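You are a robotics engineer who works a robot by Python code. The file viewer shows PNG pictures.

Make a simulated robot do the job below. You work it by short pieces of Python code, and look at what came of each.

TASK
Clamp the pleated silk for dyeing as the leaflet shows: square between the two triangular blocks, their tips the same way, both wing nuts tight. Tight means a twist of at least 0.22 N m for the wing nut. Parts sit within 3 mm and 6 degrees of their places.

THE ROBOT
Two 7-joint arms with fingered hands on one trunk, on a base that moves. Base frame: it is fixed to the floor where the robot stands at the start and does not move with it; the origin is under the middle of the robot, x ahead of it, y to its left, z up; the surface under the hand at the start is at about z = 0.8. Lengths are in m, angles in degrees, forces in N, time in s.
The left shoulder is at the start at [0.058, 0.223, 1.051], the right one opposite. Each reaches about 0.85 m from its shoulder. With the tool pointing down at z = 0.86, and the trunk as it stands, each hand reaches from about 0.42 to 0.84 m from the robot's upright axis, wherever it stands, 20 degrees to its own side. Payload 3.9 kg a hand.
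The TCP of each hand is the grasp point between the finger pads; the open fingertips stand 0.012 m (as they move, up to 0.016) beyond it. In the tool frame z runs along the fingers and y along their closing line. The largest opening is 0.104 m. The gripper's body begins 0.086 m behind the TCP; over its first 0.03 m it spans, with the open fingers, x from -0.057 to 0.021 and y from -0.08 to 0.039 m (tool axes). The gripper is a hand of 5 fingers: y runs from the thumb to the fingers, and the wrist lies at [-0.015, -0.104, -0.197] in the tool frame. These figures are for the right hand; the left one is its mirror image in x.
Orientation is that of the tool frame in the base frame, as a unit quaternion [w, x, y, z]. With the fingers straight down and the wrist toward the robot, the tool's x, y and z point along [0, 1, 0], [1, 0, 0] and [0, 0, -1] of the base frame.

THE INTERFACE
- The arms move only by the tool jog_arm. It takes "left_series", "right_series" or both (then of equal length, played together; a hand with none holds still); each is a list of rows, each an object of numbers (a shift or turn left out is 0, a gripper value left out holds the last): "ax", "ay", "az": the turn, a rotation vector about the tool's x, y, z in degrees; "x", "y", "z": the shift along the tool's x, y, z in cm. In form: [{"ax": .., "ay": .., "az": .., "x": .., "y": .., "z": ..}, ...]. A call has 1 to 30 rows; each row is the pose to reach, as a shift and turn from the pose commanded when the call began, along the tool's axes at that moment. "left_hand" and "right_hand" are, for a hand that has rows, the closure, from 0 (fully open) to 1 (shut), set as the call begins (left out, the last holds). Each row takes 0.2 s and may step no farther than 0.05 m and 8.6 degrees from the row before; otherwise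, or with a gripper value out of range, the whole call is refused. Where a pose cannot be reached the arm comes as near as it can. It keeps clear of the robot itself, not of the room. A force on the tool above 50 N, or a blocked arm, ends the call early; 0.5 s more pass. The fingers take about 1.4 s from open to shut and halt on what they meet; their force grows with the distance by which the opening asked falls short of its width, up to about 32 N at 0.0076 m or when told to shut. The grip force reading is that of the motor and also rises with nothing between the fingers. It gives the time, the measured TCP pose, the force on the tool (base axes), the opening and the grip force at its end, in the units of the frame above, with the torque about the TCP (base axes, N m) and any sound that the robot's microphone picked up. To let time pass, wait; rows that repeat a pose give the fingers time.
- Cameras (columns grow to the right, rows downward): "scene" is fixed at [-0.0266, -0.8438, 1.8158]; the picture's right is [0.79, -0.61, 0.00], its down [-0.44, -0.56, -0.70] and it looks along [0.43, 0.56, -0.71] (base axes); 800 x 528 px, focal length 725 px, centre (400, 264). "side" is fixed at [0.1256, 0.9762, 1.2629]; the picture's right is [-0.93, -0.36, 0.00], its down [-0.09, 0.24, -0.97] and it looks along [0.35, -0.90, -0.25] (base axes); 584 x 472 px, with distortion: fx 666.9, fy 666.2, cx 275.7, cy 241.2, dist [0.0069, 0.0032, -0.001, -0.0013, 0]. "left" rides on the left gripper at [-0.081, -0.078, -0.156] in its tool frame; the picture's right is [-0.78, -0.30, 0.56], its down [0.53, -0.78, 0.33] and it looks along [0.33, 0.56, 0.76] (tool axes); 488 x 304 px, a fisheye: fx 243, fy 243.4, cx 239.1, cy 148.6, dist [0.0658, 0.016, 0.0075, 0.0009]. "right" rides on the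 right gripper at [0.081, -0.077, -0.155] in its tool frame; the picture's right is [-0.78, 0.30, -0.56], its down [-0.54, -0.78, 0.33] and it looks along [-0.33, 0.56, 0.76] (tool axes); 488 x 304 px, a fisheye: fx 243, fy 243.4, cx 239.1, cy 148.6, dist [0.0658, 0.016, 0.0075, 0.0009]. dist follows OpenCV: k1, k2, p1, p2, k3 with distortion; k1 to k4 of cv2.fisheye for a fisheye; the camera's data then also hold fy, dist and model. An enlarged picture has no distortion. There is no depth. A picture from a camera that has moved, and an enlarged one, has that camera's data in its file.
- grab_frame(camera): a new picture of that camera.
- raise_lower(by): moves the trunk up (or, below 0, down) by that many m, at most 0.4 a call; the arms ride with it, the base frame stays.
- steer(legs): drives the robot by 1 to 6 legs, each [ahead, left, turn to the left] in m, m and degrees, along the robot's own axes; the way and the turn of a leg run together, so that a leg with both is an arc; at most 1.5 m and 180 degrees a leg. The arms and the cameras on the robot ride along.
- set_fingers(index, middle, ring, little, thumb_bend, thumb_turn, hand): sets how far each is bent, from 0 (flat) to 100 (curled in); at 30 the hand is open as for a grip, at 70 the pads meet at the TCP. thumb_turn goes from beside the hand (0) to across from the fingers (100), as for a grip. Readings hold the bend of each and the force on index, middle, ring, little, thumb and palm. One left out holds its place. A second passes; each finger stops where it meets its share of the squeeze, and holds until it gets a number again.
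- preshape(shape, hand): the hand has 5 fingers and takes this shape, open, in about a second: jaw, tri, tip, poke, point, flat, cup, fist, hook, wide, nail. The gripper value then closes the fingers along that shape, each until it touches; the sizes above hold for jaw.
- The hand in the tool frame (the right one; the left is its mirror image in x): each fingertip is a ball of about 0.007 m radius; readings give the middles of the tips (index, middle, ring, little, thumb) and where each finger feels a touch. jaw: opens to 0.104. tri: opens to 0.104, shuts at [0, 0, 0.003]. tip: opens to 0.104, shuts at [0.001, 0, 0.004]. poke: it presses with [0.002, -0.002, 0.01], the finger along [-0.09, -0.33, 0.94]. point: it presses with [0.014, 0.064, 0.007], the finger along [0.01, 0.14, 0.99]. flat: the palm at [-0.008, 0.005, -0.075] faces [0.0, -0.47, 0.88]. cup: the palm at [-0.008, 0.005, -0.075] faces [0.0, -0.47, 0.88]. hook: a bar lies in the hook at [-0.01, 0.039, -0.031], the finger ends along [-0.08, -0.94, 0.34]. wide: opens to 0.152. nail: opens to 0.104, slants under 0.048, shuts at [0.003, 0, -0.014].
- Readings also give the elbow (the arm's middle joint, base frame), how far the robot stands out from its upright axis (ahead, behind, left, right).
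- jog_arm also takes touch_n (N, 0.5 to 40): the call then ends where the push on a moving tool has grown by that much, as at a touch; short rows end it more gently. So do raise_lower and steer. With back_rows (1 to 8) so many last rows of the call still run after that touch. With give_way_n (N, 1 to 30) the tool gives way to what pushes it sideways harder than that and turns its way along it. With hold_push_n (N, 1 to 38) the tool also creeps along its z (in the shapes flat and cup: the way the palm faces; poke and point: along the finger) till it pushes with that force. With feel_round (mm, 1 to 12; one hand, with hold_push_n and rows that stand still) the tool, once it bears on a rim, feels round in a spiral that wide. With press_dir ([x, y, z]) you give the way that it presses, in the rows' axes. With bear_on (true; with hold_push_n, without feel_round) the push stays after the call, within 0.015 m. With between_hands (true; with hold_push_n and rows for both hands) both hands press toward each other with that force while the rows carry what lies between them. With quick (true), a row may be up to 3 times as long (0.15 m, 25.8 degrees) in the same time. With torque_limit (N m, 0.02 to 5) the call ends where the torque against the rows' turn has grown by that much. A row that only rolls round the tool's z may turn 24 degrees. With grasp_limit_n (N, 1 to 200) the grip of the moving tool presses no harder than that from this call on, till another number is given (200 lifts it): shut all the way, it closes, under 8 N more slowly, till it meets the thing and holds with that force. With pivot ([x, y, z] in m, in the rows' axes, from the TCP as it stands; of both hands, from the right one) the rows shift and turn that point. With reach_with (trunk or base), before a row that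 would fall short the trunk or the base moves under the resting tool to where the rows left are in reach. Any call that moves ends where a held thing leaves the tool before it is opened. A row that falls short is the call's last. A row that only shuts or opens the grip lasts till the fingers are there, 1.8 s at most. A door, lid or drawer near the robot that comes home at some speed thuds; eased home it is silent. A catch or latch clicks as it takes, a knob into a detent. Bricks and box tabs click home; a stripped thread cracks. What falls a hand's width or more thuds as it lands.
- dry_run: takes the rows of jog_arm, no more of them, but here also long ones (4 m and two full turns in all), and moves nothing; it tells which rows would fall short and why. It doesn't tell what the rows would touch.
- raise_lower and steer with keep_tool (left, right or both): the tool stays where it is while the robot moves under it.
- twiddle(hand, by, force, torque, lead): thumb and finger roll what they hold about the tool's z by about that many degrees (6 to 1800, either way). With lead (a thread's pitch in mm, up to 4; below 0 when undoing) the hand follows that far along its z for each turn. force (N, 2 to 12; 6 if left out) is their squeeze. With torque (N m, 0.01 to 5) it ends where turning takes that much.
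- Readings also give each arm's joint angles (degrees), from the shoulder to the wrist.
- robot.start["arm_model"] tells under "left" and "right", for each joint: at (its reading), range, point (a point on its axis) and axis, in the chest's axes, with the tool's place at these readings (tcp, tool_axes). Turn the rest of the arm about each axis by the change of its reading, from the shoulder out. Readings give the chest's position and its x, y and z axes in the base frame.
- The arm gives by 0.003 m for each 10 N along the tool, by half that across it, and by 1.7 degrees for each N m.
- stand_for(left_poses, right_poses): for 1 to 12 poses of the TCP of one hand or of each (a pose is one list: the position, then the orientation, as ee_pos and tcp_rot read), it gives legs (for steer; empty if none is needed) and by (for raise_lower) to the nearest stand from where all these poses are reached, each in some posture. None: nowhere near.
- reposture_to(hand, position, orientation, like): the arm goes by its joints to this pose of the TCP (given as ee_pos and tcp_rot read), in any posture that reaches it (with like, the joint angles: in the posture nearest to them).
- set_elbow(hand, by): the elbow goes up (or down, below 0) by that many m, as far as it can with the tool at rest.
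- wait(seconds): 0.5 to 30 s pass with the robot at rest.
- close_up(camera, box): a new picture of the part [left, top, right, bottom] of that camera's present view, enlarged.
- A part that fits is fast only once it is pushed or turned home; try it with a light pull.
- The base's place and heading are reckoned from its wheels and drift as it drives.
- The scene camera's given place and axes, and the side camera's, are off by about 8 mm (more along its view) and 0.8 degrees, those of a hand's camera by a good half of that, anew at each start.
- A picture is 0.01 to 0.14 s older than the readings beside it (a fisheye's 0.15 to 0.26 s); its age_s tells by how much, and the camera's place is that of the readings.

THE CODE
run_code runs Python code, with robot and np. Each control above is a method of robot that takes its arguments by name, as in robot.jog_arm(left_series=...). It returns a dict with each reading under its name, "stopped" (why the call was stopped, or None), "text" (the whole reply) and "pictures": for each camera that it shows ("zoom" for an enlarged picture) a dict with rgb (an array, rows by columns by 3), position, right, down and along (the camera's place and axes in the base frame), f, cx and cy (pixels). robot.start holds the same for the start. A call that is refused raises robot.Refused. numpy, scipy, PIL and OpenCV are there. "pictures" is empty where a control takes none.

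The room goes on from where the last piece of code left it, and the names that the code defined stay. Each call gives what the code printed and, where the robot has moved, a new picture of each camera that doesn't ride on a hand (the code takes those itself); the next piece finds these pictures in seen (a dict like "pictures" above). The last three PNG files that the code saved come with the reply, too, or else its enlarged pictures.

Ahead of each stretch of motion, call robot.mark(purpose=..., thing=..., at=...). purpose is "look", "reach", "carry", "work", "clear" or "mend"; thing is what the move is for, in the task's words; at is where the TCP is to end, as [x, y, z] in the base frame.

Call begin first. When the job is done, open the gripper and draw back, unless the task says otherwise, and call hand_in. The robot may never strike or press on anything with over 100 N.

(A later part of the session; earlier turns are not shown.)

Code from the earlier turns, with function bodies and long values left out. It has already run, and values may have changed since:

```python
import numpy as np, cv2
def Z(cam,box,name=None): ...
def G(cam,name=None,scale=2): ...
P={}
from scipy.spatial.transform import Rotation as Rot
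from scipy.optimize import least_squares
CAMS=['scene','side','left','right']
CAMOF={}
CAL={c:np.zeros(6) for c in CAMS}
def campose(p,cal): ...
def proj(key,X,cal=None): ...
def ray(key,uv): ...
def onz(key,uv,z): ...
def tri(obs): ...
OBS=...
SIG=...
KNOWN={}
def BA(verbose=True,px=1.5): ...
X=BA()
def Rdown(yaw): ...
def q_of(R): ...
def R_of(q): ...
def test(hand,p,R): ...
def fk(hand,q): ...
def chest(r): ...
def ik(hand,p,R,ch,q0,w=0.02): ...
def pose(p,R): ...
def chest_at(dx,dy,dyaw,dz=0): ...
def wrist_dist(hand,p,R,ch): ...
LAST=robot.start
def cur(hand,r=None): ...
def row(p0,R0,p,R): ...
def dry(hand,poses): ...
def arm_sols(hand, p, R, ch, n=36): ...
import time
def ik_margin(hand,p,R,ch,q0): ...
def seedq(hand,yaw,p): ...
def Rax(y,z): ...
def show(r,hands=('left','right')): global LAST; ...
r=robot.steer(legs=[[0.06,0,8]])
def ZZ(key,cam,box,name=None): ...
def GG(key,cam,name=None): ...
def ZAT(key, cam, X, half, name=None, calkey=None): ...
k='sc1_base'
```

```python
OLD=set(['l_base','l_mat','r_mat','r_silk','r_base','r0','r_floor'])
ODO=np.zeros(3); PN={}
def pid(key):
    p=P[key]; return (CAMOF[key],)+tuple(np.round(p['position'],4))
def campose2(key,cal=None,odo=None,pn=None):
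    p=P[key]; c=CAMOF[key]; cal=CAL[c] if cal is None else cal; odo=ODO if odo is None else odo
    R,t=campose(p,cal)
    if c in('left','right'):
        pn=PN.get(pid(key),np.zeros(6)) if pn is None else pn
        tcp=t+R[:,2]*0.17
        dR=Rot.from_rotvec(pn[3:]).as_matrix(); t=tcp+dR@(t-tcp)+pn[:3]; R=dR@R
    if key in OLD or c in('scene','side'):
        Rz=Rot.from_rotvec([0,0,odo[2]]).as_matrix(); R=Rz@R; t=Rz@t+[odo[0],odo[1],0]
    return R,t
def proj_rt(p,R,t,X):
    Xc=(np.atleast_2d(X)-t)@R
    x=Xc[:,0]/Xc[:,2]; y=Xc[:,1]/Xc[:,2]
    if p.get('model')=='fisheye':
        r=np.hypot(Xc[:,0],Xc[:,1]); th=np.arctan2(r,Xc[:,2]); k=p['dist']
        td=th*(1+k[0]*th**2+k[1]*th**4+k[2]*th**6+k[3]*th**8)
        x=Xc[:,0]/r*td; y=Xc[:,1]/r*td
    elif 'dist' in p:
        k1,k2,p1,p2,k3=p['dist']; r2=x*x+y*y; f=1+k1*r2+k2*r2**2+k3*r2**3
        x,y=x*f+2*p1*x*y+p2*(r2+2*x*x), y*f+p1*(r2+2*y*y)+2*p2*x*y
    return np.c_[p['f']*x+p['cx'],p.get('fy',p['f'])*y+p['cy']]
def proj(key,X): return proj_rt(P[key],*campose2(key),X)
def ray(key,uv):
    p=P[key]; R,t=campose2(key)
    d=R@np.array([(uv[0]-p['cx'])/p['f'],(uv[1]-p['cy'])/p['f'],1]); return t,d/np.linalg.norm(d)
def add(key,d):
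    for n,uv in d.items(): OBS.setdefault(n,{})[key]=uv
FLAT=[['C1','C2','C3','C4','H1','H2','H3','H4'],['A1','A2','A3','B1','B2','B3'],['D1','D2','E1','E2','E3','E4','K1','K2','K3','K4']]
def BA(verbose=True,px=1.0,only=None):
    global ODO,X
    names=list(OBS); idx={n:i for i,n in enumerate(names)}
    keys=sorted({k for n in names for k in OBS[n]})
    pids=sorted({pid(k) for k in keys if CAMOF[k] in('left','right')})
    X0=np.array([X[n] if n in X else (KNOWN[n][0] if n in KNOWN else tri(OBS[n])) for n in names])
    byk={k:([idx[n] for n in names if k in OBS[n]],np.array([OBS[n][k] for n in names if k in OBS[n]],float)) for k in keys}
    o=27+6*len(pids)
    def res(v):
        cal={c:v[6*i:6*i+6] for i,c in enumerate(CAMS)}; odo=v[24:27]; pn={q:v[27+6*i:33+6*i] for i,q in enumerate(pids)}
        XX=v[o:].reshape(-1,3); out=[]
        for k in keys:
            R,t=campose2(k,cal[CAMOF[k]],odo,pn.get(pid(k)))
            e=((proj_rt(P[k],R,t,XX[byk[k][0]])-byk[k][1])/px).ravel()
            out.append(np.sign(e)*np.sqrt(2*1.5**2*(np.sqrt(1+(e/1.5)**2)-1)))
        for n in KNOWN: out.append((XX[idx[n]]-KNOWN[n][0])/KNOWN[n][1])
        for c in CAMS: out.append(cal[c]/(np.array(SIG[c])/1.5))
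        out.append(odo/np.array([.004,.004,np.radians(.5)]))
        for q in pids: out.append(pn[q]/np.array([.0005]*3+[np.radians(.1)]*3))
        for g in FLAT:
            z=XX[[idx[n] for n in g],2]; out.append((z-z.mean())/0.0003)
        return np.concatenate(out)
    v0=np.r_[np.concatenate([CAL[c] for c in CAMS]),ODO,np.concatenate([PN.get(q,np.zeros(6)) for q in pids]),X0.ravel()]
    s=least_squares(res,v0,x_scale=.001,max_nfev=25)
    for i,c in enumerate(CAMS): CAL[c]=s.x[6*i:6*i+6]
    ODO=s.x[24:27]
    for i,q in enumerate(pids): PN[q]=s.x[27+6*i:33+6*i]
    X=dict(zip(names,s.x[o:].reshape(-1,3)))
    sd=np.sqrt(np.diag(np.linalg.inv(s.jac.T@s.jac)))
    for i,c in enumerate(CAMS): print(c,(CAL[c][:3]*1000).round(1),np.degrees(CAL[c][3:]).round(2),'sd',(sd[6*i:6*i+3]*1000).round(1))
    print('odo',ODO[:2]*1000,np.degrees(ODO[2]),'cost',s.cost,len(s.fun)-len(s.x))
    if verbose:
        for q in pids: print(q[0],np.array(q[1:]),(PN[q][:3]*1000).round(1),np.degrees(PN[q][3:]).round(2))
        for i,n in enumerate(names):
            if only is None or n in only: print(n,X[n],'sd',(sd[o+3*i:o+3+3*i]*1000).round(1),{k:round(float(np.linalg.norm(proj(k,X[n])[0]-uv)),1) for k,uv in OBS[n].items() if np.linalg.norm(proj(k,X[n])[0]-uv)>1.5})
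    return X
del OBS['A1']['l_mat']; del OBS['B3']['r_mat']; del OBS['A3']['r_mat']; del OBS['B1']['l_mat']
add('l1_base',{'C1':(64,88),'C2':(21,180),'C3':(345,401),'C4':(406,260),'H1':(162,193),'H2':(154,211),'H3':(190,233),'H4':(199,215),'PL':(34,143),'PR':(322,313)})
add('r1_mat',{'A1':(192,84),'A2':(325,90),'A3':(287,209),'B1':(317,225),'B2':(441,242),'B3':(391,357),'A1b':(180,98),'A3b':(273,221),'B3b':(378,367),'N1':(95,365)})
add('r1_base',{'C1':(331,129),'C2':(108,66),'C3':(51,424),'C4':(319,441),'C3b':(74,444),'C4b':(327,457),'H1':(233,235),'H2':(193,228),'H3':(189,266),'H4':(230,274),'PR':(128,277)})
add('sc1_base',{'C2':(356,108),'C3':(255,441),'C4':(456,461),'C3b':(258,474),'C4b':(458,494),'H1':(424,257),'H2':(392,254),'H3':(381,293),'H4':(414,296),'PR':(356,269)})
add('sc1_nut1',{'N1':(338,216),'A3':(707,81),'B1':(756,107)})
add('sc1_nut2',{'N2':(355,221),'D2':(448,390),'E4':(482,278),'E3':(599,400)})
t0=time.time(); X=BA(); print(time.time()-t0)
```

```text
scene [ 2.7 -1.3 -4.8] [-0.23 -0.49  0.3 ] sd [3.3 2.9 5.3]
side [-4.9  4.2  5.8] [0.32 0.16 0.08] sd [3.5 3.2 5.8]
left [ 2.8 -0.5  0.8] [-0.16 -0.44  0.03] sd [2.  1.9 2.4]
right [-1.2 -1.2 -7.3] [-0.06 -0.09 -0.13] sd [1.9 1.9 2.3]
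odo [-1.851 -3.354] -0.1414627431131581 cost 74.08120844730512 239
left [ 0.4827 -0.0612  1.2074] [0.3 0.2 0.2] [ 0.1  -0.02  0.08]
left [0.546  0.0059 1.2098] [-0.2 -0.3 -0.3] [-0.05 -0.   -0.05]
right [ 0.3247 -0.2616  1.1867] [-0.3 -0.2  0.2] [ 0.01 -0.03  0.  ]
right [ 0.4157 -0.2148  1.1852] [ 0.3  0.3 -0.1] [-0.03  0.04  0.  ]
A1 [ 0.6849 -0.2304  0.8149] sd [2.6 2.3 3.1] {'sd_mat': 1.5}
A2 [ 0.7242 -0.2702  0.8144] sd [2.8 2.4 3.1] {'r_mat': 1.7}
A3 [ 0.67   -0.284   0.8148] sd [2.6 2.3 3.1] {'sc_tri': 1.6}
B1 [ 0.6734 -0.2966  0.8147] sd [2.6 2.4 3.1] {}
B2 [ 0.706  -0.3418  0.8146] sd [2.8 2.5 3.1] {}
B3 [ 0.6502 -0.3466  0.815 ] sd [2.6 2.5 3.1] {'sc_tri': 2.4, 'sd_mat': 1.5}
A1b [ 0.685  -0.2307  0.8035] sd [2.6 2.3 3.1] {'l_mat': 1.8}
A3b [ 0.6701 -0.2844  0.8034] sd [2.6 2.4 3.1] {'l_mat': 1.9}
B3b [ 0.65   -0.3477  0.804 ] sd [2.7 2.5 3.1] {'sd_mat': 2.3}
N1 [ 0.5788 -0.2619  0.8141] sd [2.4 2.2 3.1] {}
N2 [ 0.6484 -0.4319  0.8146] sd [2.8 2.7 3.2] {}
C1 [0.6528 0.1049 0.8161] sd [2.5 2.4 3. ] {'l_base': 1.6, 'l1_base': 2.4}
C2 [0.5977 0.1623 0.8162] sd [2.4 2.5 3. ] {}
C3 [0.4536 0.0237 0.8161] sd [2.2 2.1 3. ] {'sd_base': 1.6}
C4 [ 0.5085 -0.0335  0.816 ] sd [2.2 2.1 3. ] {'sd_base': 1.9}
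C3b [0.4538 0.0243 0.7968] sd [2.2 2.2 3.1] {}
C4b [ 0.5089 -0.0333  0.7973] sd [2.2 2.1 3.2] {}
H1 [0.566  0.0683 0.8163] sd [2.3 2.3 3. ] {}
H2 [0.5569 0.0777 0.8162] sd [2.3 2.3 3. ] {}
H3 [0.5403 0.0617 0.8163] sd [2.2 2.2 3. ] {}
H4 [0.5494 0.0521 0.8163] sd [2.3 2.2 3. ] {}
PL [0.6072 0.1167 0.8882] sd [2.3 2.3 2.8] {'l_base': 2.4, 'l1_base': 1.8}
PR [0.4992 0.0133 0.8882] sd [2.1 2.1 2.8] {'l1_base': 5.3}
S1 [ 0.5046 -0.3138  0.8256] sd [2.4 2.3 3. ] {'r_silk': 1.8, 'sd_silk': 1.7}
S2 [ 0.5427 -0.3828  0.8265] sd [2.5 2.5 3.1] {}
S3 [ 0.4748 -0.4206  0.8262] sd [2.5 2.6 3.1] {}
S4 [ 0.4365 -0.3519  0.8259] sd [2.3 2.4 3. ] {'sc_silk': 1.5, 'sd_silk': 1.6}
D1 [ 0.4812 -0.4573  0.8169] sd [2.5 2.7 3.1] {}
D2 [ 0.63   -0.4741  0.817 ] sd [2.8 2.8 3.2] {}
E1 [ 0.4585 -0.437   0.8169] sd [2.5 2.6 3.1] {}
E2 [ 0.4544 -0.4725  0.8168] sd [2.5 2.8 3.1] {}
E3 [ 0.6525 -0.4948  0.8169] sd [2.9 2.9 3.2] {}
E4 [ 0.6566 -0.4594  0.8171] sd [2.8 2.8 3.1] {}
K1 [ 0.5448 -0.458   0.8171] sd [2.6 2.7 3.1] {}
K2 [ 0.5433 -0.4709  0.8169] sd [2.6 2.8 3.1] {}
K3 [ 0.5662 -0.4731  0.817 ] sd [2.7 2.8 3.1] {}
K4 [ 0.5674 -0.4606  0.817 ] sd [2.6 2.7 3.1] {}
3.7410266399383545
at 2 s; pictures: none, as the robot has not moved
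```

```python
cB=(X['B1']+X['B2']+X['B3'])/3; cA=(X['A1']+X['A2']+X['A3'])/3
def yawof(v): return np.degrees(np.arctan2(v[1],v[0]))
def triyaw(a,b,c):  # direction of the tip a
    m=(a+b+c)/3; ys=[np.exp(3j*np.radians(yawof(v-m))) for v in (a,b,c)]; y0=yawof(a-m); y=np.degrees(np.angle(sum(ys)))/3
    return y+120*round((y0-y)/120)
print(cB,triyaw(X['B3'],X['B1'],X['B2']),cA,triyaw(X['A1'],X['A2'],X['A3']))
ch=chest(LAST); q0=np.array(LAST['right_joint angles'])
tgt=np.array([cB[0]-0.015,cB[1]+0.003,0.93])
for like in ([74,36,-40,80,69,-75,-15],[85,45,-60,85,75,-80,-10]):
    q1,e1,e2=ik('right',tgt,Rdown(34.6),ch,np.array(like,float)); print(q1.round(0),e1,e2)
    for s in np.linspace(0,1,7):
        a,b,pts=fk('right',q0+(q1-q0)*s); print('  ',(ch[0]+ch[1]@a).round(3),(ch[1]@b)[:,2].round(2),'elbow',(ch[0]+ch[1]@pts[3]).round(2))
```

```text
[ 0.6765 -0.3283  0.8148] -144.73986654815758 [ 0.693  -0.2615  0.8147] 104.47757532175794
[ 68.  63. -30.  88.  81. -84. -12.] 0.003813384845644508 0.002606390252855792
   [ 0.501 -0.282  1.032] [-0.  0. -1.] elbow [ 0.17 -0.51  1.18]
   [ 0.525 -0.324  1.033] [ 0.04  0.04 -1.  ] elbow [ 0.18 -0.53  1.13]
   [ 0.549 -0.355  1.019] [ 0.05  0.07 -1.  ] elbow [ 0.19 -0.53  1.09]
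   [ 0.574 -0.372  0.997] [ 0.05  0.09 -0.99] elbow [ 0.22 -0.53  1.05]
   [ 0.602 -0.371  0.971] [ 0.03  0.09 -1.  ] elbow [ 0.25 -0.52  1.02]
   [ 0.632 -0.355  0.947] [ 0.01  0.06 -1.  ] elbow [ 0.29 -0.5   0.99]
   [ 0.662 -0.325  0.93 ] [-0. -0. -1.] elbow [ 0.33 -0.47  0.98]
[ 81.  69. -51.  88.  89. -75. -11.] 0.00292940583521986 0.0036439523126294065
   [ 0.501 -0.282  1.032] [-0.  0. -1.] elbow [ 0.17 -0.51  1.18]
   [ 0.523 -0.324  1.029] [ 0.03  0.06 -1.  ] elbow [ 0.17 -0.52  1.14]
   [ 0.545 -0.354  1.012] [ 0.03  0.11 -0.99] elbow [ 0.18 -0.53  1.1 ]
   [ 0.571 -0.367  0.988] [ 0.03  0.13 -0.99] elbow [ 0.21 -0.53  1.06]
   [ 0.599 -0.365  0.963] [ 0.01  0.13 -0.99] elbow [ 0.24 -0.52  1.03]
   [ 0.63  -0.349  0.942] [-0.    0.08 -1.  ] elbow [ 0.28 -0.51  1.02]
   [ 0.662 -0.325  0.93 ] [-0. -0. -1.] elbow [ 0.32 -0.49  1.02]
at 2 s; pictures: none, as the robot has not moved
```

```python
robot.mark(purpose='reach',thing='lower triangular block',at=[float(cB[0]),float(cB[1]),0.827])
r=robot.preshape(shape='tip',hand='right'); show(r,['right']); print(r['right_bend'])
r=robot.reposture_to(hand='right',position=[float(v) for v in tgt],orientation=[float(v) for v in q_of(Rdown(35.2))],like=[78,66,-46,88,87,-77,-11]); show(r,['right']); print(r['chest position'])
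GG('r2','right','a.png')
ZAT('r2_tri','right',(cA+cB)/2,62,'b.png')
ZAT('r2_nut','right',X['N1'],45,'c.png')
def pred(k,names=None):
    h,w=P[k]['rgb'].shape[:2]
    print(k,{n:proj(k,X[n])[0].round(0).tolist() for n in (names or X) if np.all(np.abs(proj(k,X[n])[0]-[w/2,h/2])<[w/2,h/2])})
pred('r2_tri'); pred('r2_nut')
```

```text
t 2.6 stopped None
right [ 0.5034 -0.2851  1.03  ] z [-0.002  0.001 -1.   ] yaw 7.7 F [0.8, 0.5, -0.6] T [0.01, 0.0, -0.02] gap 0.0976 gf 0.1 [0.0, 0.1, 0.0, 0.1, 0.1, 0.1]
    q [23.1, 112.8, 11.8, 125.2, 100.3, -67.5, 40.2] tips [[0.0003, 0.0577, 0.0018], [-0.0094, -0.0036, -0.0414], [-0.0246, -0.007, -0.0516], [-0.0366, -0.0081, -0.0549], [0.0006, -0.0588, 0.002]]
[31.0, 90.0, 93.0, 92.0, 33.0, 97.0]
t 6.0 stopped None
right [ 0.6617 -0.3251  0.9305] z [-0.001 -0.002 -1.   ] yaw 35.0 F [0.0, 0.0, -0.7] T [-0.01, -0.06, 0.0] gap 0.0976 gf 0.0 [0.1, 0.0, 0.0, 0.0, 0.1, 0.0]
    q [76.5, 67.0, -43.1, 88.3, 86.7, -78.4, -11.3] tips [[0.0003, 0.0577, 0.0018], [-0.0091, -0.0027, -0.0471], [-0.0252, -0.0077, -0.0549], [-0.036, -0.0079, -0.062], [-0.0002, -0.0604, 0.0026]]
[0.0809, 0.0032, 1.0556]
r2_tri {'A1': [177.0, 68.0], 'A2': [317.0, 132.0], 'A3': [210.0, 223.0], 'B1': [236.0, 253.0], 'B2': [370.0, 327.0], 'B3': [246.0, 426.0], 'A1b': [168.0, 81.0], 'A3b': [199.0, 232.0], 'B3b': [234.0, 431.0]}
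r2_nut {'N1': [278.0, 227.0]}
at 9 s; pictures: scene, side, a.png, b.png, c.png
```

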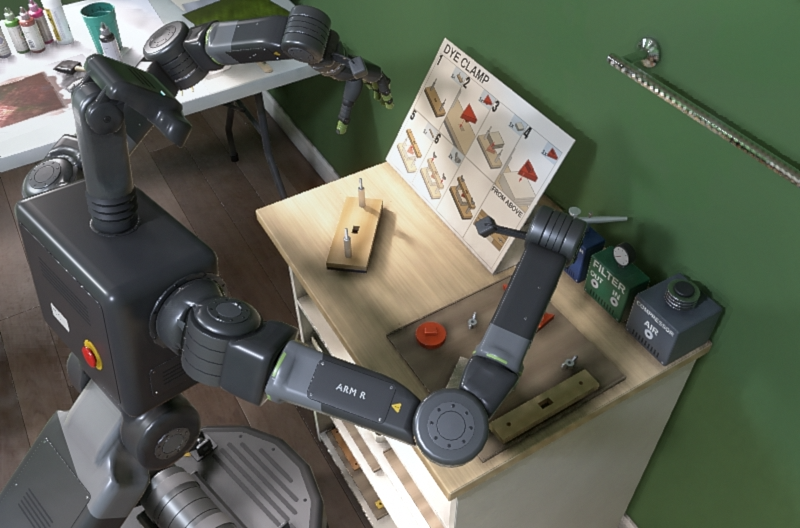

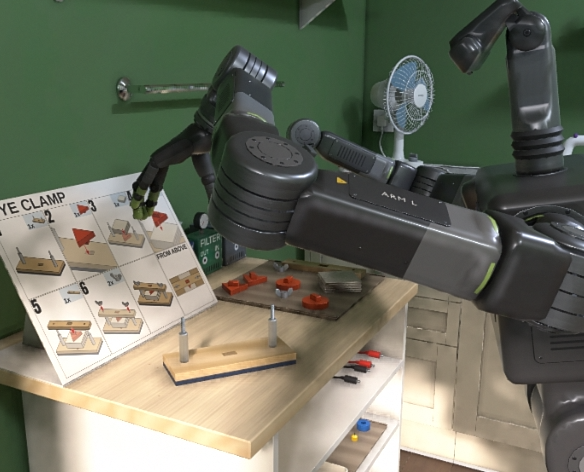

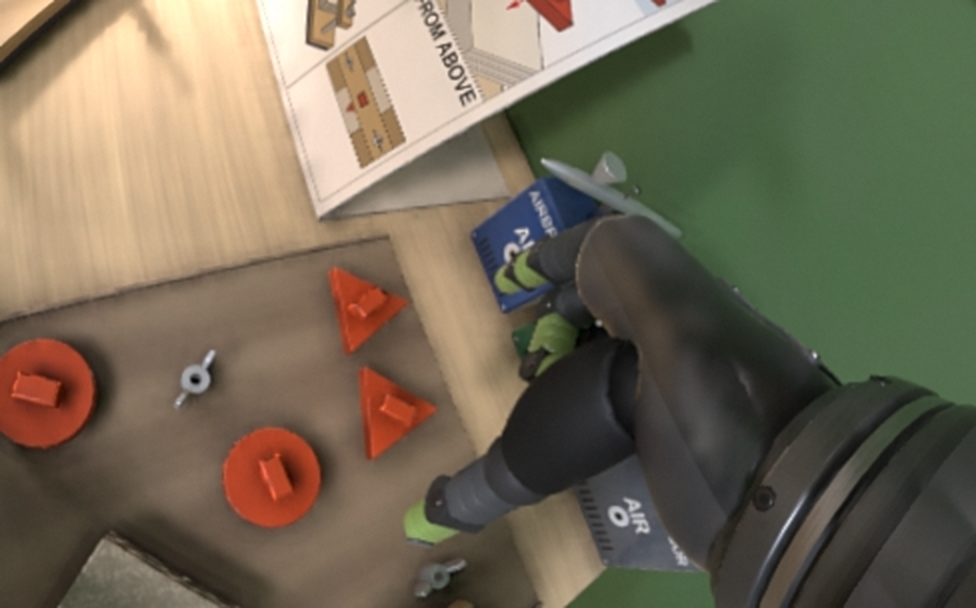

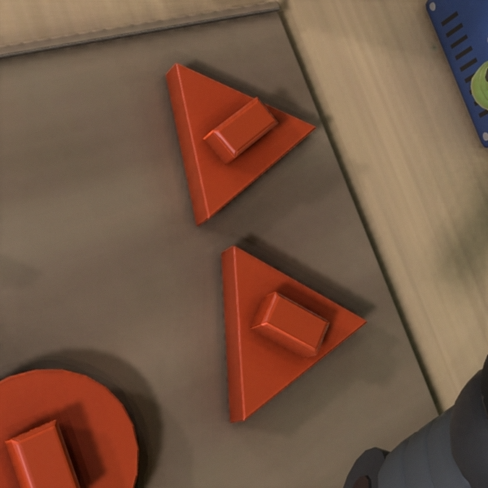

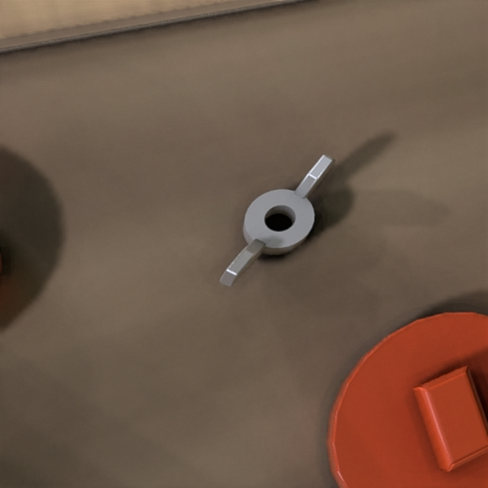

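```python
add('r2_tri',{'A1':(177,63),'A2':(316,127),'A3':(208,218),'B1':(235,246),'B2':(367,321),'B3':(244,420),'A1b':(167,75),'A3b':(198,225),'B3b':(231,423)})
add('r2_nut',{'N1':(280,218)})
ZAT('r2_nut2','right',X['N2'],35,'a.png'); pred('r2_nut2')
ZZ('r2_base','right',[0,0,60,60],'b.png'); pred('r2_base')
ZZ('r2_silk','right',[20,235,130,304],'c.png'); pred('r2_silk')
X=BA(only=['B1','B2','B3','N1','N2','A1','A2','A3'])
print(r['robot x, y, heading'])
```

```text
r2_nut2 {'N2': [250.0, 317.0], 'E4': [360.0, 424.0]}
r2_base {}
r2_silk {'S1': [191.0, 238.0], 'S2': [437.0, 346.0]}
scene [ 2.  -1.3 -4.2] [-0.2  -0.59  0.32] sd [3.1 2.9 4.7]
side [-3.3  3.5  3.5] [0.27 0.14 0.06] sd [3.2 3.  4.8]
left [1.5 1.7 0.3] [-0.26 -0.48  0.06] sd [1.7 1.6 2. ]
right [-2.8 -1.1 -9.1] [-0.06 -0.2  -0.18] sd [1.6 1.6 2. ]
odo [-1.9901 -3.4775] -0.13480628488041338 cost 79.37634641485467 259
left [ 0.4827 -0.0612  1.2074] [0.2 0.1 0.2] [ 0.09 -0.01  0.08]
left [0.546  0.0059 1.2098] [-0.2 -0.2 -0.3] [-0.03 -0.01 -0.05]
right [ 0.3247 -0.2616  1.1867] [-0.3 -0.2  0.1] [ 0.02 -0.04 -0.02]
right [ 0.4157 -0.2148  1.1852] [ 0.4  0.5 -0.2] [ 0.01  0.02 -0.01]
right [ 0.5522 -0.3027  1.085 ] [-0.2 -0.1 -0. ] [-0.01  0.02  0.01]
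right [ 0.5522 -0.3026  1.085 ] [ 0.  -0.2  0.2] [-0.04 -0.01  0.03]
A1 [ 0.6829 -0.2279  0.8149] sd [1.4 1.5 2.7] {'sd_mat': 1.6}
A2 [ 0.7221 -0.2676  0.8145] sd [1.5 1.5 2.7] {'r_mat': 1.7}
A3 [ 0.6679 -0.2815  0.8149] sd [1.4 1.5 2.7] {'sc_tri': 1.8}
B1 [ 0.6715 -0.294   0.8148] sd [1.5 1.6 2.7] {}
B2 [ 0.7039 -0.3392  0.8146] sd [1.6 1.7 2.7] {}
B3 [ 0.6482 -0.3442  0.815 ] sd [1.5 1.7 2.7] {'sc_tri': 2.7}
N1 [ 0.5768 -0.2595  0.8142] sd [1.4 1.5 2.7] {}
N2 [ 0.6465 -0.4293  0.8145] sd [1.7 1.9 2.8] {}
[0.0603, 0.0059, 7.6]
at 13 s; pictures: a.png, b.png, c.png
```

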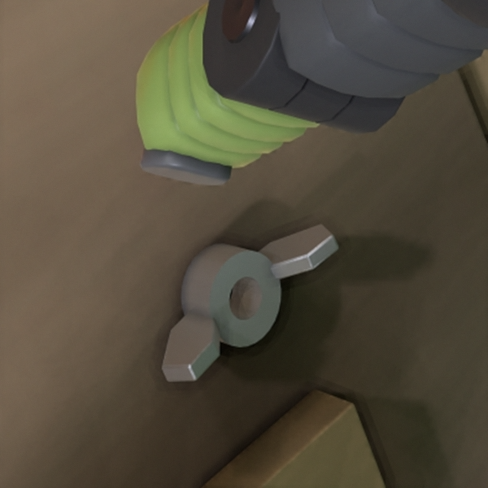

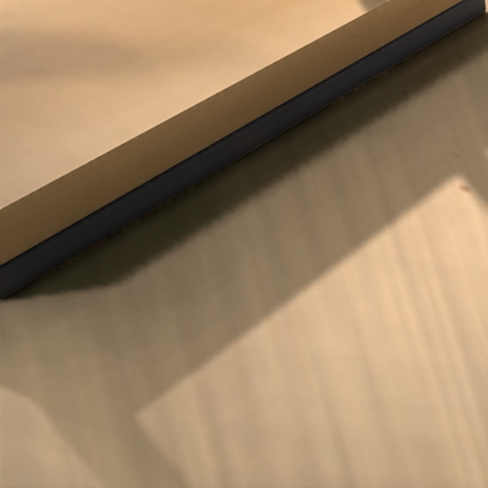

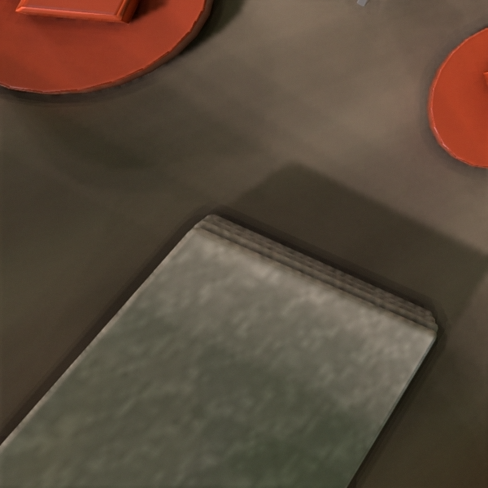

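```python
from scipy.spatial.transform import Slerp
from scipy.interpolate import PchipInterpolator
_pids=[]
def pid(key):
    p=P[key]; c=CAMOF[key]
    if c not in('left','right'): return (c,)
    for q in _pids:
        if q[0]==c and np.linalg.norm(np.array(q[1:])-p['position'])<0.0015: return q
    q=(c,)+tuple(np.round(p['position'],4)); _pids.append(q); return q
CMD={}
def path(p0,R0,wps,n=None,v=0.22,w=35.,nmin=3):
    """smooth path through waypoints [(p,R)], eased; returns list of (p,R), one per row"""
    ps=[np.array(p0)]+[np.array(p,float) for p,_ in wps]; Rs=[R0]+[R for _,R in wps]
    seg=[max(np.linalg.norm(ps[i+1]-ps[i])/v,np.degrees(Rot.from_matrix(Rs[i].T@Rs[i+1]).magnitude())/w,1e-3) for i in range(len(wps))]
    seg=[s**0.85 for s in seg]
    T=np.r_[0,np.cumsum(seg)]; fp=PchipInterpolator(T,np.array(ps)) if len(ps)>2 else (lambda t: ps[0]+np.outer(np.atleast_1d(t)/T[-1],ps[1]-ps[0]))
    sl=Slerp(T,Rot.from_matrix(np.array(Rs)))
    N=n or max(nmin,int(np.ceil(T[-1]/0.2*1.15)))
    while True:
        u=np.arange(1,N+1)/N; s=0.6*u+0.4*(3*u**2-2*u**3) if N>12 else 0.35*u+0.65*(3*u**2-2*u**3)
        t=np.clip(s*T[-1],0,T[-1]); pp=fp(t); RR=sl(t).as_matrix()
        pa=np.vstack([p0,pp]); Ra=[R0]+list(RR)
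        ok=max(np.linalg.norm(np.diff(pa,axis=0),axis=1))<0.049 and max(np.degrees(Rot.from_matrix(Ra[i].T@Ra[i+1]).magnitude()) for i in range(N))<8.5
        if ok: return list(zip(pp,RR))
        N+=1
def start(hand):
    return CMD[hand] if CMD.get(hand) is not None else cur(hand)
def play(paths,grip={},quiet=False,**kw):
    """paths: {hand:[(p,R)...]}"""
    args={}; N=max(len(v) for v in paths.values())
    for h,pl in paths.items():
        pl=list(pl)+[pl[-1]]*(N-len(pl)); p0,R0=start(h); args[h+'_series']=[row(p0,R0,p,R) for p,R in pl]
        if h in grip: args[h+'_hand']=float(grip[h])
    r=robot.jog_arm(**args,**kw)
    global LAST; LAST=r
    for h,pl in paths.items():
        p,R=cur(h); e=p-pl[-1][0]
        CMD[h]=(np.array(pl[-1][0]),pl[-1][1]) if (r['stopped'] is None and not any(k in kw for k in('hold_push_n','give_way_n','touch_n','torque_limit')) and np.linalg.norm(e)<0.004) else None
        if not quiet: print(h,'rows',N,'err mm',(e*1000).round(1),'deg',np.degrees(Rot.from_matrix(R@pl[-1][1].T).as_rotvec()).round(1))
    if not quiet:
        show(r,list(paths))
        extra=[l for l in r['text'].split('\n') if not l.startswith(('left_','right_','clock','trunk','robot x','stands','chest'))]
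        if extra: print(extra)
    return r
def go(hand,wps,grip=None,n=None,v=0.22,w=35.,hold=0,**kw):
    pl=path(*start(hand),wps,n=n,v=v,w=w); pl=pl+[pl[-1]]*hold
    return play({hand:pl},{} if grip is None else {hand:grip},**kw)
add('r2_nut2',{'N2':(246,298),'E4':(353,404)})
X=BA(verbose=False)
cB=(X['B1']+X['B2']+X['B3'])/3; yB=triyaw(X['B3'],X['B1'],X['B2'])+180; print(cB,yB)
r=go('right',[(np.r_[cB[:2],0.852],Rdown(yB))],grip=0.75,n=6)
GG('r3','right','a.png')
ZAT('r3_tri','right',cB+[0,0,0.015],55,'b.png'); pred('r3_tri')
ZAT('sd3','side',cB+[0,0,0.02],40,'c.png')
```

```text
scene [ 2.7 -1.1 -6.9] [-0.22 -0.61  0.35] sd [3.1 2.8 4.5]
side [-3.2  3.6  1.6] [0.23 0.13 0.06] sd [3.2 3.  4.7]
left [1.6 1.8 0.5] [-0.25 -0.46  0.06] sd [1.7 1.6 2.1]
right [-2.7 -0.9 -9.2] [-0.12 -0.18 -0.19] sd [1.6 1.6 2. ]
odo [-2.1597 -3.8703] -0.10335246776488022 cost 81.5902637240452 263
[ 0.675  -0.3266  0.8134] 35.31039478844801
right rows 6 err mm [-0.6  1.6  0.2] deg [0.1 0.1 0.2]
t 16.5 stopped None
right [ 0.6744 -0.325   0.8522] z [-0.002  0.001 -1.   ] yaw 35.5 F [0.0, -0.2, 0.1] T [0.0, 0.02, 0.0] gap 0.0238 gf 0.2 [0.1, 0.0, 0.0, 0.0, 0.0, 0.1]
    q [67.2, 66.1, -44.3, 86.1, 85.5, -68.3, -15.5] tips [[0.001, 0.0125, 0.0029], [-0.0089, -0.0034, -0.0485], [-0.0248, -0.0058, -0.0554], [-0.0358, -0.0081, -0.0637], [0.0005, -0.017, 0.0022]]
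["right joints allow a turn about the tool's z of: [190.0, -80.0]"]
r3_tri {'A3': [105.0, 77.0], 'B1': [143.0, 122.0], 'B2': [333.0, 237.0], 'B3': [163.0, 383.0], 'A3b': [86.0, 92.0], 'B3b': [141.0, 389.0]}
at 17 s; pictures: scene, side, a.png, b.png, c.png
```

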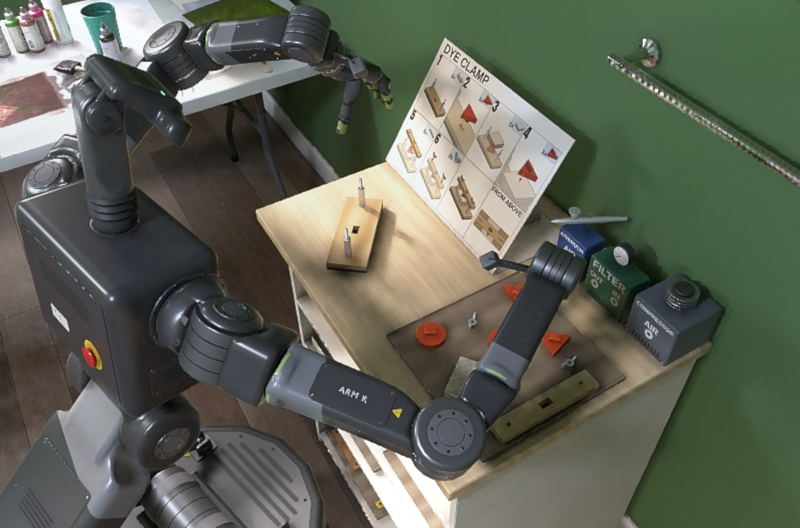

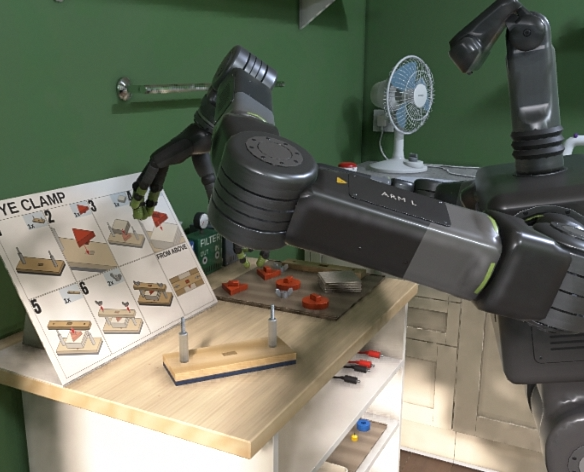

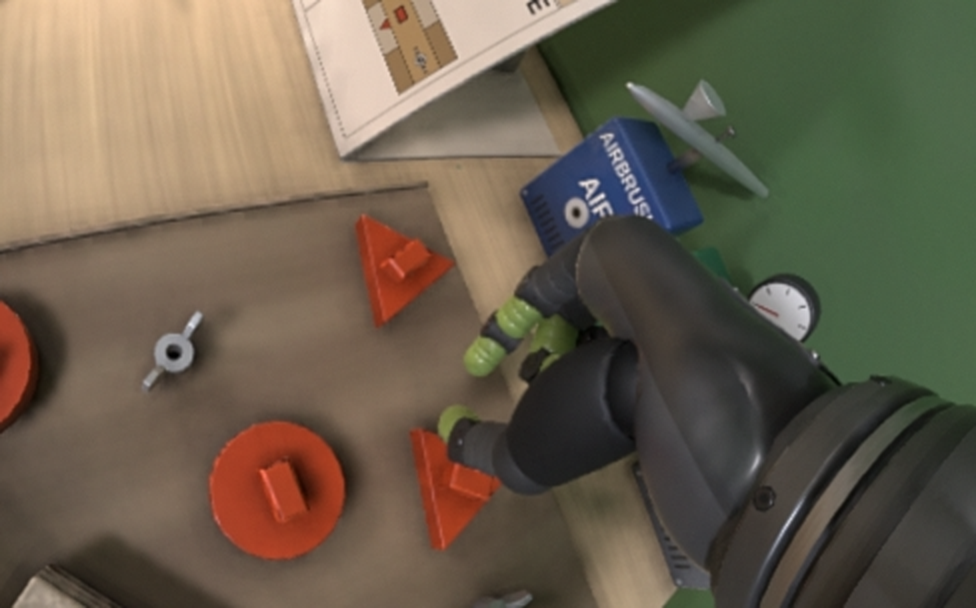

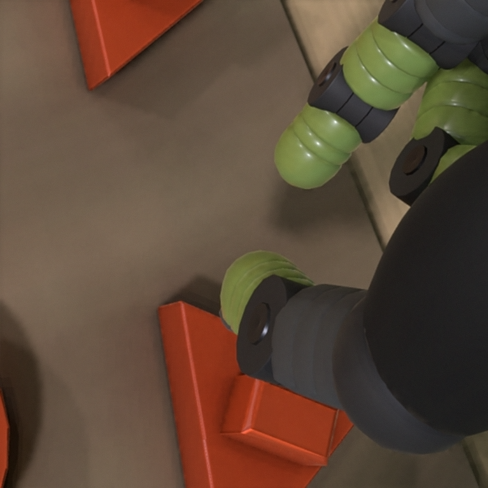

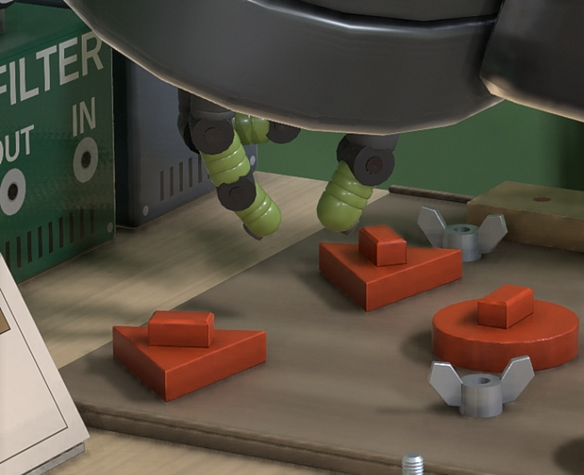

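```python
print(LAST['text'][-400:])
ZZ('sc3_B','scene',[515,310,595,380],'a.png'); pred('sc3_B')
ZZ('r3_B','right',[190,200,275,285],'b.png')
ZZ('r3_A','right',[60,90,240,210],'c.png'); pred('r3_A'); pred('sd3')
```

```text
.1, -44.3, 86.1, 85.5, -68.3, -15.5]
right_elbow: [0.3161, -0.4828, 0.9842]
right joints allow a turn about the tool's z of: [190.0, -80.0]
trunk travel left (down, up): [-0.175, 0.216]
robot x, y, heading: [0.0603, 0.0059, 7.6]
stands out: [0.636, 0.424, 0.372, 0.587]
chest position: [0.081, 0.0032, 1.0556]
chest axes: [[0.9764, 0.1319, -0.171], [-0.1336, 0.991, 0.0018], [0.1697, 0.0211, 0.9853]]
sc3_B {'B2': [396.0, 35.0], 'B3': [245.0, 159.0], 'B3b': [242.0, 191.0], 'N2': [509.0, 393.0], 'S2': [23.0, 459.0], 'E4': [627.0, 446.0]}
r3_A {'A1': [349.0, 145.0], 'A2': [458.0, 202.0], 'A3': [376.0, 270.0], 'B1': [397.0, 294.0], 'B3': [408.0, 438.0], 'A1b': [340.0, 157.0], 'A3b': [366.0, 278.0], 'B3b': [396.0, 441.0], 'N1': [93.0, 313.0]}
sd3 {'A1': [166.0, 370.0], 'A2': [113.0, 326.0], 'A3': [266.0, 331.0], 'B1': [270.0, 320.0], 'B2': [238.0, 276.0], 'B3': [380.0, 287.0], 'A1b': [167.0, 401.0], 'A3b': [266.0, 360.0], 'B3b': [381.0, 314.0], 'N1': [482.0, 379.0], 'N2': [462.0, 228.0], 'PR': [412.0, 457.0], 'D2': [542.0, 199.0], 'E3': [507.0, 181.0], 'E4': [467.0, 202.0]}
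at 17 s; pictures: a.png, b.png, c.png
```

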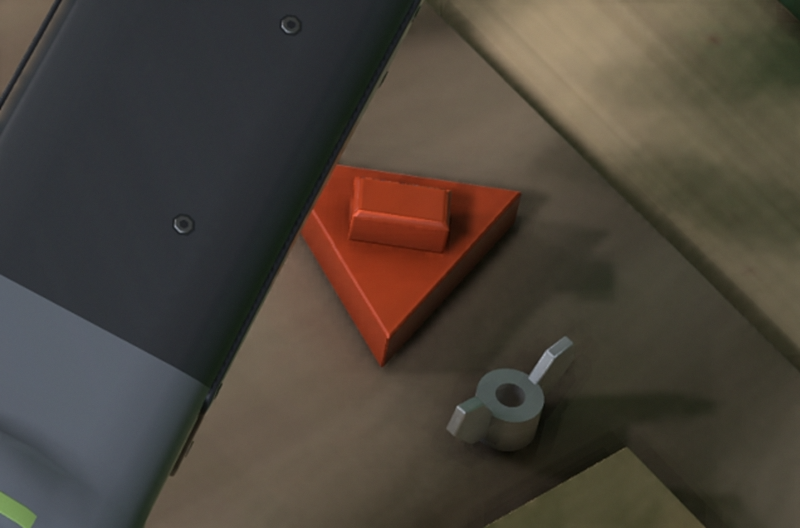

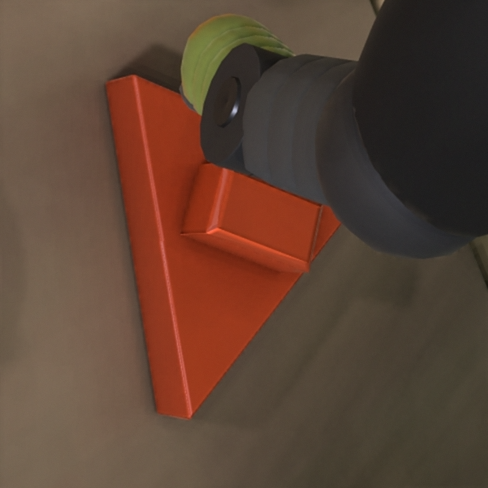

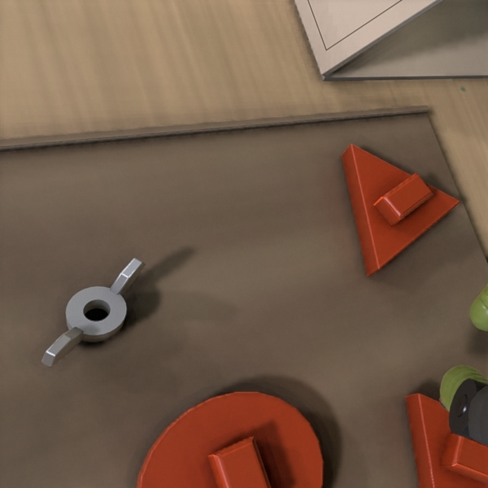

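```python
add('r3_A',{'A1':(352,143),'A2':(459,201),'A3':(378,270),'A1b':(342,155),'A3b':(368,277),'N1':(96,311),'b1':(418,393)})
add('r3_B',{'b1':(134,75),'b3':(191,418),'b1b':(106,83),'b3b':(157,413)})
add('r3_tri',{'A3':(108,76),'A3b':(89,90),'b1':(181,301),'b1b':(159,308),'i3':(305,157)})
add('sc3_B',{'b2':(521,192),'b3':(388,336),'b3b':(383,368),'N2':(509,395)})
add('sd3',{'b1':(366,283),'b1b':(366,311),'b2':(319,242),'b3':(462,250),'b3b':(462,279),'A1':(166,371),'A2':(113,327),'A3':(266,331),'i3':(262,219)})
p,R=cur('right'); KNOWN['i3']=(p+R@np.array([0.0007,0.0128,0.003]),0.0012)
print('pred index',proj('r3_tri',KNOWN['i3'][0]),proj('sd3',KNOWN['i3'][0]),'thumb',proj('r3_tri',p+R@np.array([0.0005,-0.017,0.0022])),proj('sd3',p+R@np.array([0.0005,-0.017,0.0022])))
FLAT[1]+=['b1','b2','b3']
X=BA(only=['b1','b2','b3','b1b','b3b','N1','N2','A1','A2','A3','i3'])
cB=(X['b1']+X['b2']+X['b3'])/3; yB=triyaw(X['b3'],X['b1'],X['b2'])+180; print(cB,yB,KNOWN['i3'])
```

```text
pred index [[316.8204 151.4102]] [[261.5627 206.446 ]] thumb [[273.4982 285.9388]] [[339.9037 198.3855]]
scene [  1.7  -5.4 -15.1] [-0.26 -0.65  0.35] sd [2.7 2.4 3.4]
side [-1.7 -0.8 -7.1] [0.18 0.06 0.06] sd [3.1 2.5 4. ]
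left [-2.5  2.3 -3.2] [-0.26 -0.51  0.06] sd [1.5 1.4 1.4]
right [ -1.5  -2.9 -15. ] [-0.19 -0.18 -0.29] sd [1.1 1.  1.3]
odo [-2.6316 -4.2497] -0.09324397991970224 cost 431.17821812727834 309
left [ 0.4827 -0.0612  1.2074] [0.2 0.1 0.4] [ 0.07 -0.01  0.08]
left [0.546  0.0059 1.2098] [-0.2 -0.1 -0.3] [-0.02 -0.   -0.06]
right [ 0.3247 -0.2616  1.1867] [-0.2 -0.2 -0.3] [ 0.06 -0.06 -0.03]
right [ 0.4157 -0.2148  1.1852] [ 0.6  0.6 -0.6] [ 0.03 -0.    0.  ]
right [ 0.5522 -0.3027  1.085 ] [ 0.8  0.1 -0.3] [ 0.04 -0.09  0.02]
right [ 0.5664 -0.3043  1.0077] [-1.1 -0.4  1.5] [-0.19  0.12  0.02]
A1 [ 0.6831 -0.2268  0.8167] sd [0.9 0.9 1.2] {'sd_mat': 1.9, 'r3_A': 1.5}
A2 [ 0.7226 -0.2669  0.8162] sd [1.  1.  1.2] {'r_mat': 2.0}
A3 [ 0.6679 -0.2811  0.8167] sd [0.9 0.9 1.2] {'sc_tri': 2.7, 'r3_A': 2.7, 'r3_tri': 2.8}
N1 [ 0.5759 -0.2588  0.8163] sd [0.9 0.9 1.2] {'sc_tri': 1.5, 'r3_A': 5.2}
N2 [ 0.6467 -0.4299  0.8163] sd [1.1 1.1 1.2] {}
b1 [ 0.6589 -0.3338  0.817 ] sd [1.  1.  1.2] {'sd3': 24.0}
b3 [ 0.6362 -0.3962  0.8162] sd [1.1 1.2 1.2] {'r3_B': 57.7, 'sc3_B': 22.4, 'sd3': 5.6}
b1b [ 0.6568 -0.3334  0.8099] sd [1.  1.  1.2] {'sd3': 17.5}
b3b [ 0.6456 -0.3949  0.7904] sd [1.1 1.1 1.3] {'r3_B': 2.4, 'sc3_B': 4.5, 'sd3': 46.0}
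i3 [ 0.6845 -0.3174  0.8473] sd [0.9 1.  1.1] {}
b2 [ 0.6922 -0.3911  0.8165] sd [1.1 1.1 1.2] {}
[ 0.6624 -0.3737  0.8166] 35.11566103274444 (array([ 0.6844, -0.317 ,  0.8492]), 0.0012)
at 17 s; pictures: none, as the robot has not moved
```

```python
ZZ('sc4_B','scene',[515,310,595,380],'a.png')
ZZ('r4_B','right',[190,200,275,285],'b.png')
ZAT('sd4','side',np.array([0.675,-0.3266,0.8334]),40,'c.png')
for k,d in [('sc3_B',[(521,192),(388,336)]),('r3_B',[(134,75),(191,418)]),('r3_tri',[(181,301)]),('r3_A',[(418,393)]),('sd3',[(366,283),(319,242),(462,250)])]:
    print(k,[onz(k,uv,0.8165) for uv in d],{kk:P[k][kk] for kk in('f','cx','cy','age_s')})
```

```text
sc3_B [array([ 0.6921, -0.3911,  0.8165]), array([ 0.6368, -0.4014,  0.8165])] {'f': 5471.1, 'cx': -769.1, 'cy': -347.0, 'age_s': 0.082}
r3_B [array([ 0.6593, -0.3339,  0.8165]), array([ 0.6403, -0.3885,  0.8165])] {'f': 1207.7, 'cx': 280.3, 'cy': -258.6, 'age_s': 0.185}
r3_tri [array([ 0.6592, -0.3338,  0.8165])] {'f': 1007.2, 'cx': 303.5, 'cy': 23.3, 'age_s': 0.185}
r3_A [array([ 0.6591, -0.3338,  0.8165])] {'f': 554.8, 'cx': 485.6, 'cy': 239.8, 'age_s': 0.185}
sd3 [array([ 0.6555, -0.348 ,  0.8165]), array([ 0.6925, -0.3912,  0.8165]), array([ 0.6364, -0.4009,  0.8165])] {'f': 3954.8, 'cx': 432.5, 'cy': 78.3, 'age_s': 0.068}
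at 17 s; pictures: a.png, b.png, c.png
```

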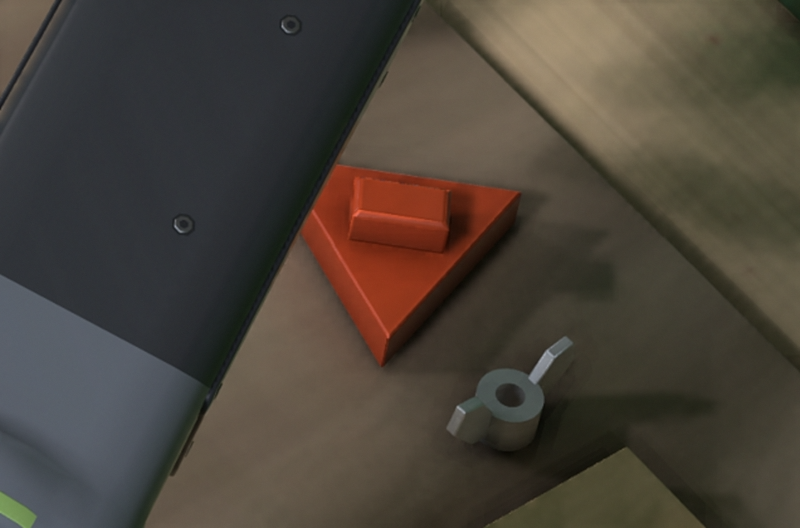

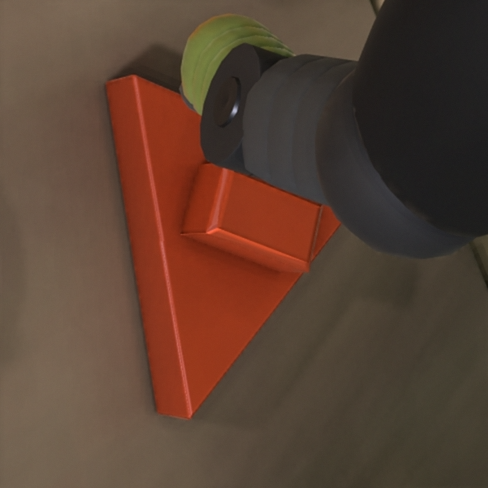

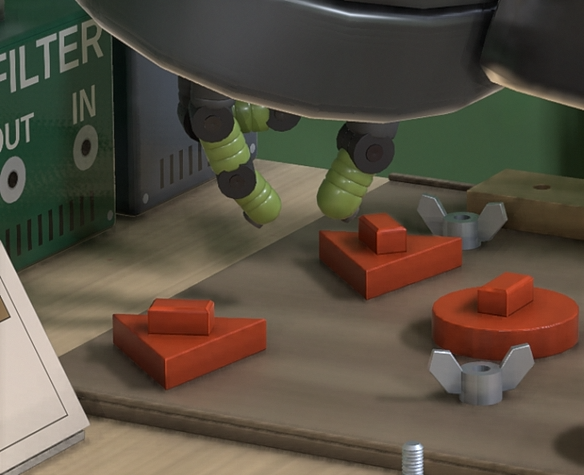

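```python
def drop(keys):
    for n in list(OBS):
        for k in keys: OBS[n].pop(k,None)
        if len(OBS[n])<2 and n not in KNOWN: 
            if len(OBS[n])==0: del OBS[n]
r=robot.wait(seconds=0.6); show(r,['right'])
ZZ('r4_B','right',[185,205,275,295],'a.png')
ZZ('r4_A','right',[60,90,270,230],'b.png')
ZAT('sd4','side',np.array([0.675,-0.3266,0.8334]),40,'c.png')
pred('r4_A')
```

```text
t 17.1 stopped None
right [ 0.6739 -0.3247  0.8524] z [-0.002  0.001 -1.   ] yaw 35.5 F [0.3, 0.7, 0.2] T [-0.03, 0.0, 0.0] gap 0.0253 gf 0.1 [0.1, 0.0, 0.0, 0.1, 0.1, 0.0]
    q [67.1, 66.2, -44.3, 86.3, 85.4, -68.3, -15.3] tips [[-0.0005, 0.0201, 0.0051], [-0.0092, -0.0033, -0.0472], [-0.0255, -0.0068, -0.0552], [-0.0373, -0.0074, -0.0627], [-0.0001, -0.0202, 0.003]]
r4_A {'A1': [309.0, 133.0], 'A2': [402.0, 182.0], 'A3': [333.0, 240.0], 'B1': [350.0, 260.0], 'B2': [439.0, 314.0], 'B3': [359.0, 381.0], 'A1b': [302.0, 144.0], 'A3b': [324.0, 247.0], 'B3b': [349.0, 384.0], 'N1': [95.0, 276.0], 'b1': [368.0, 348.0], 'b1b': [357.0, 351.0], 'b3b': [378.0, 482.0], 'i3': [426.0, 280.0], 'b2': [469.0, 418.0]}
at 17 s; pictures: scene, side, a.png, b.png, c.png
```

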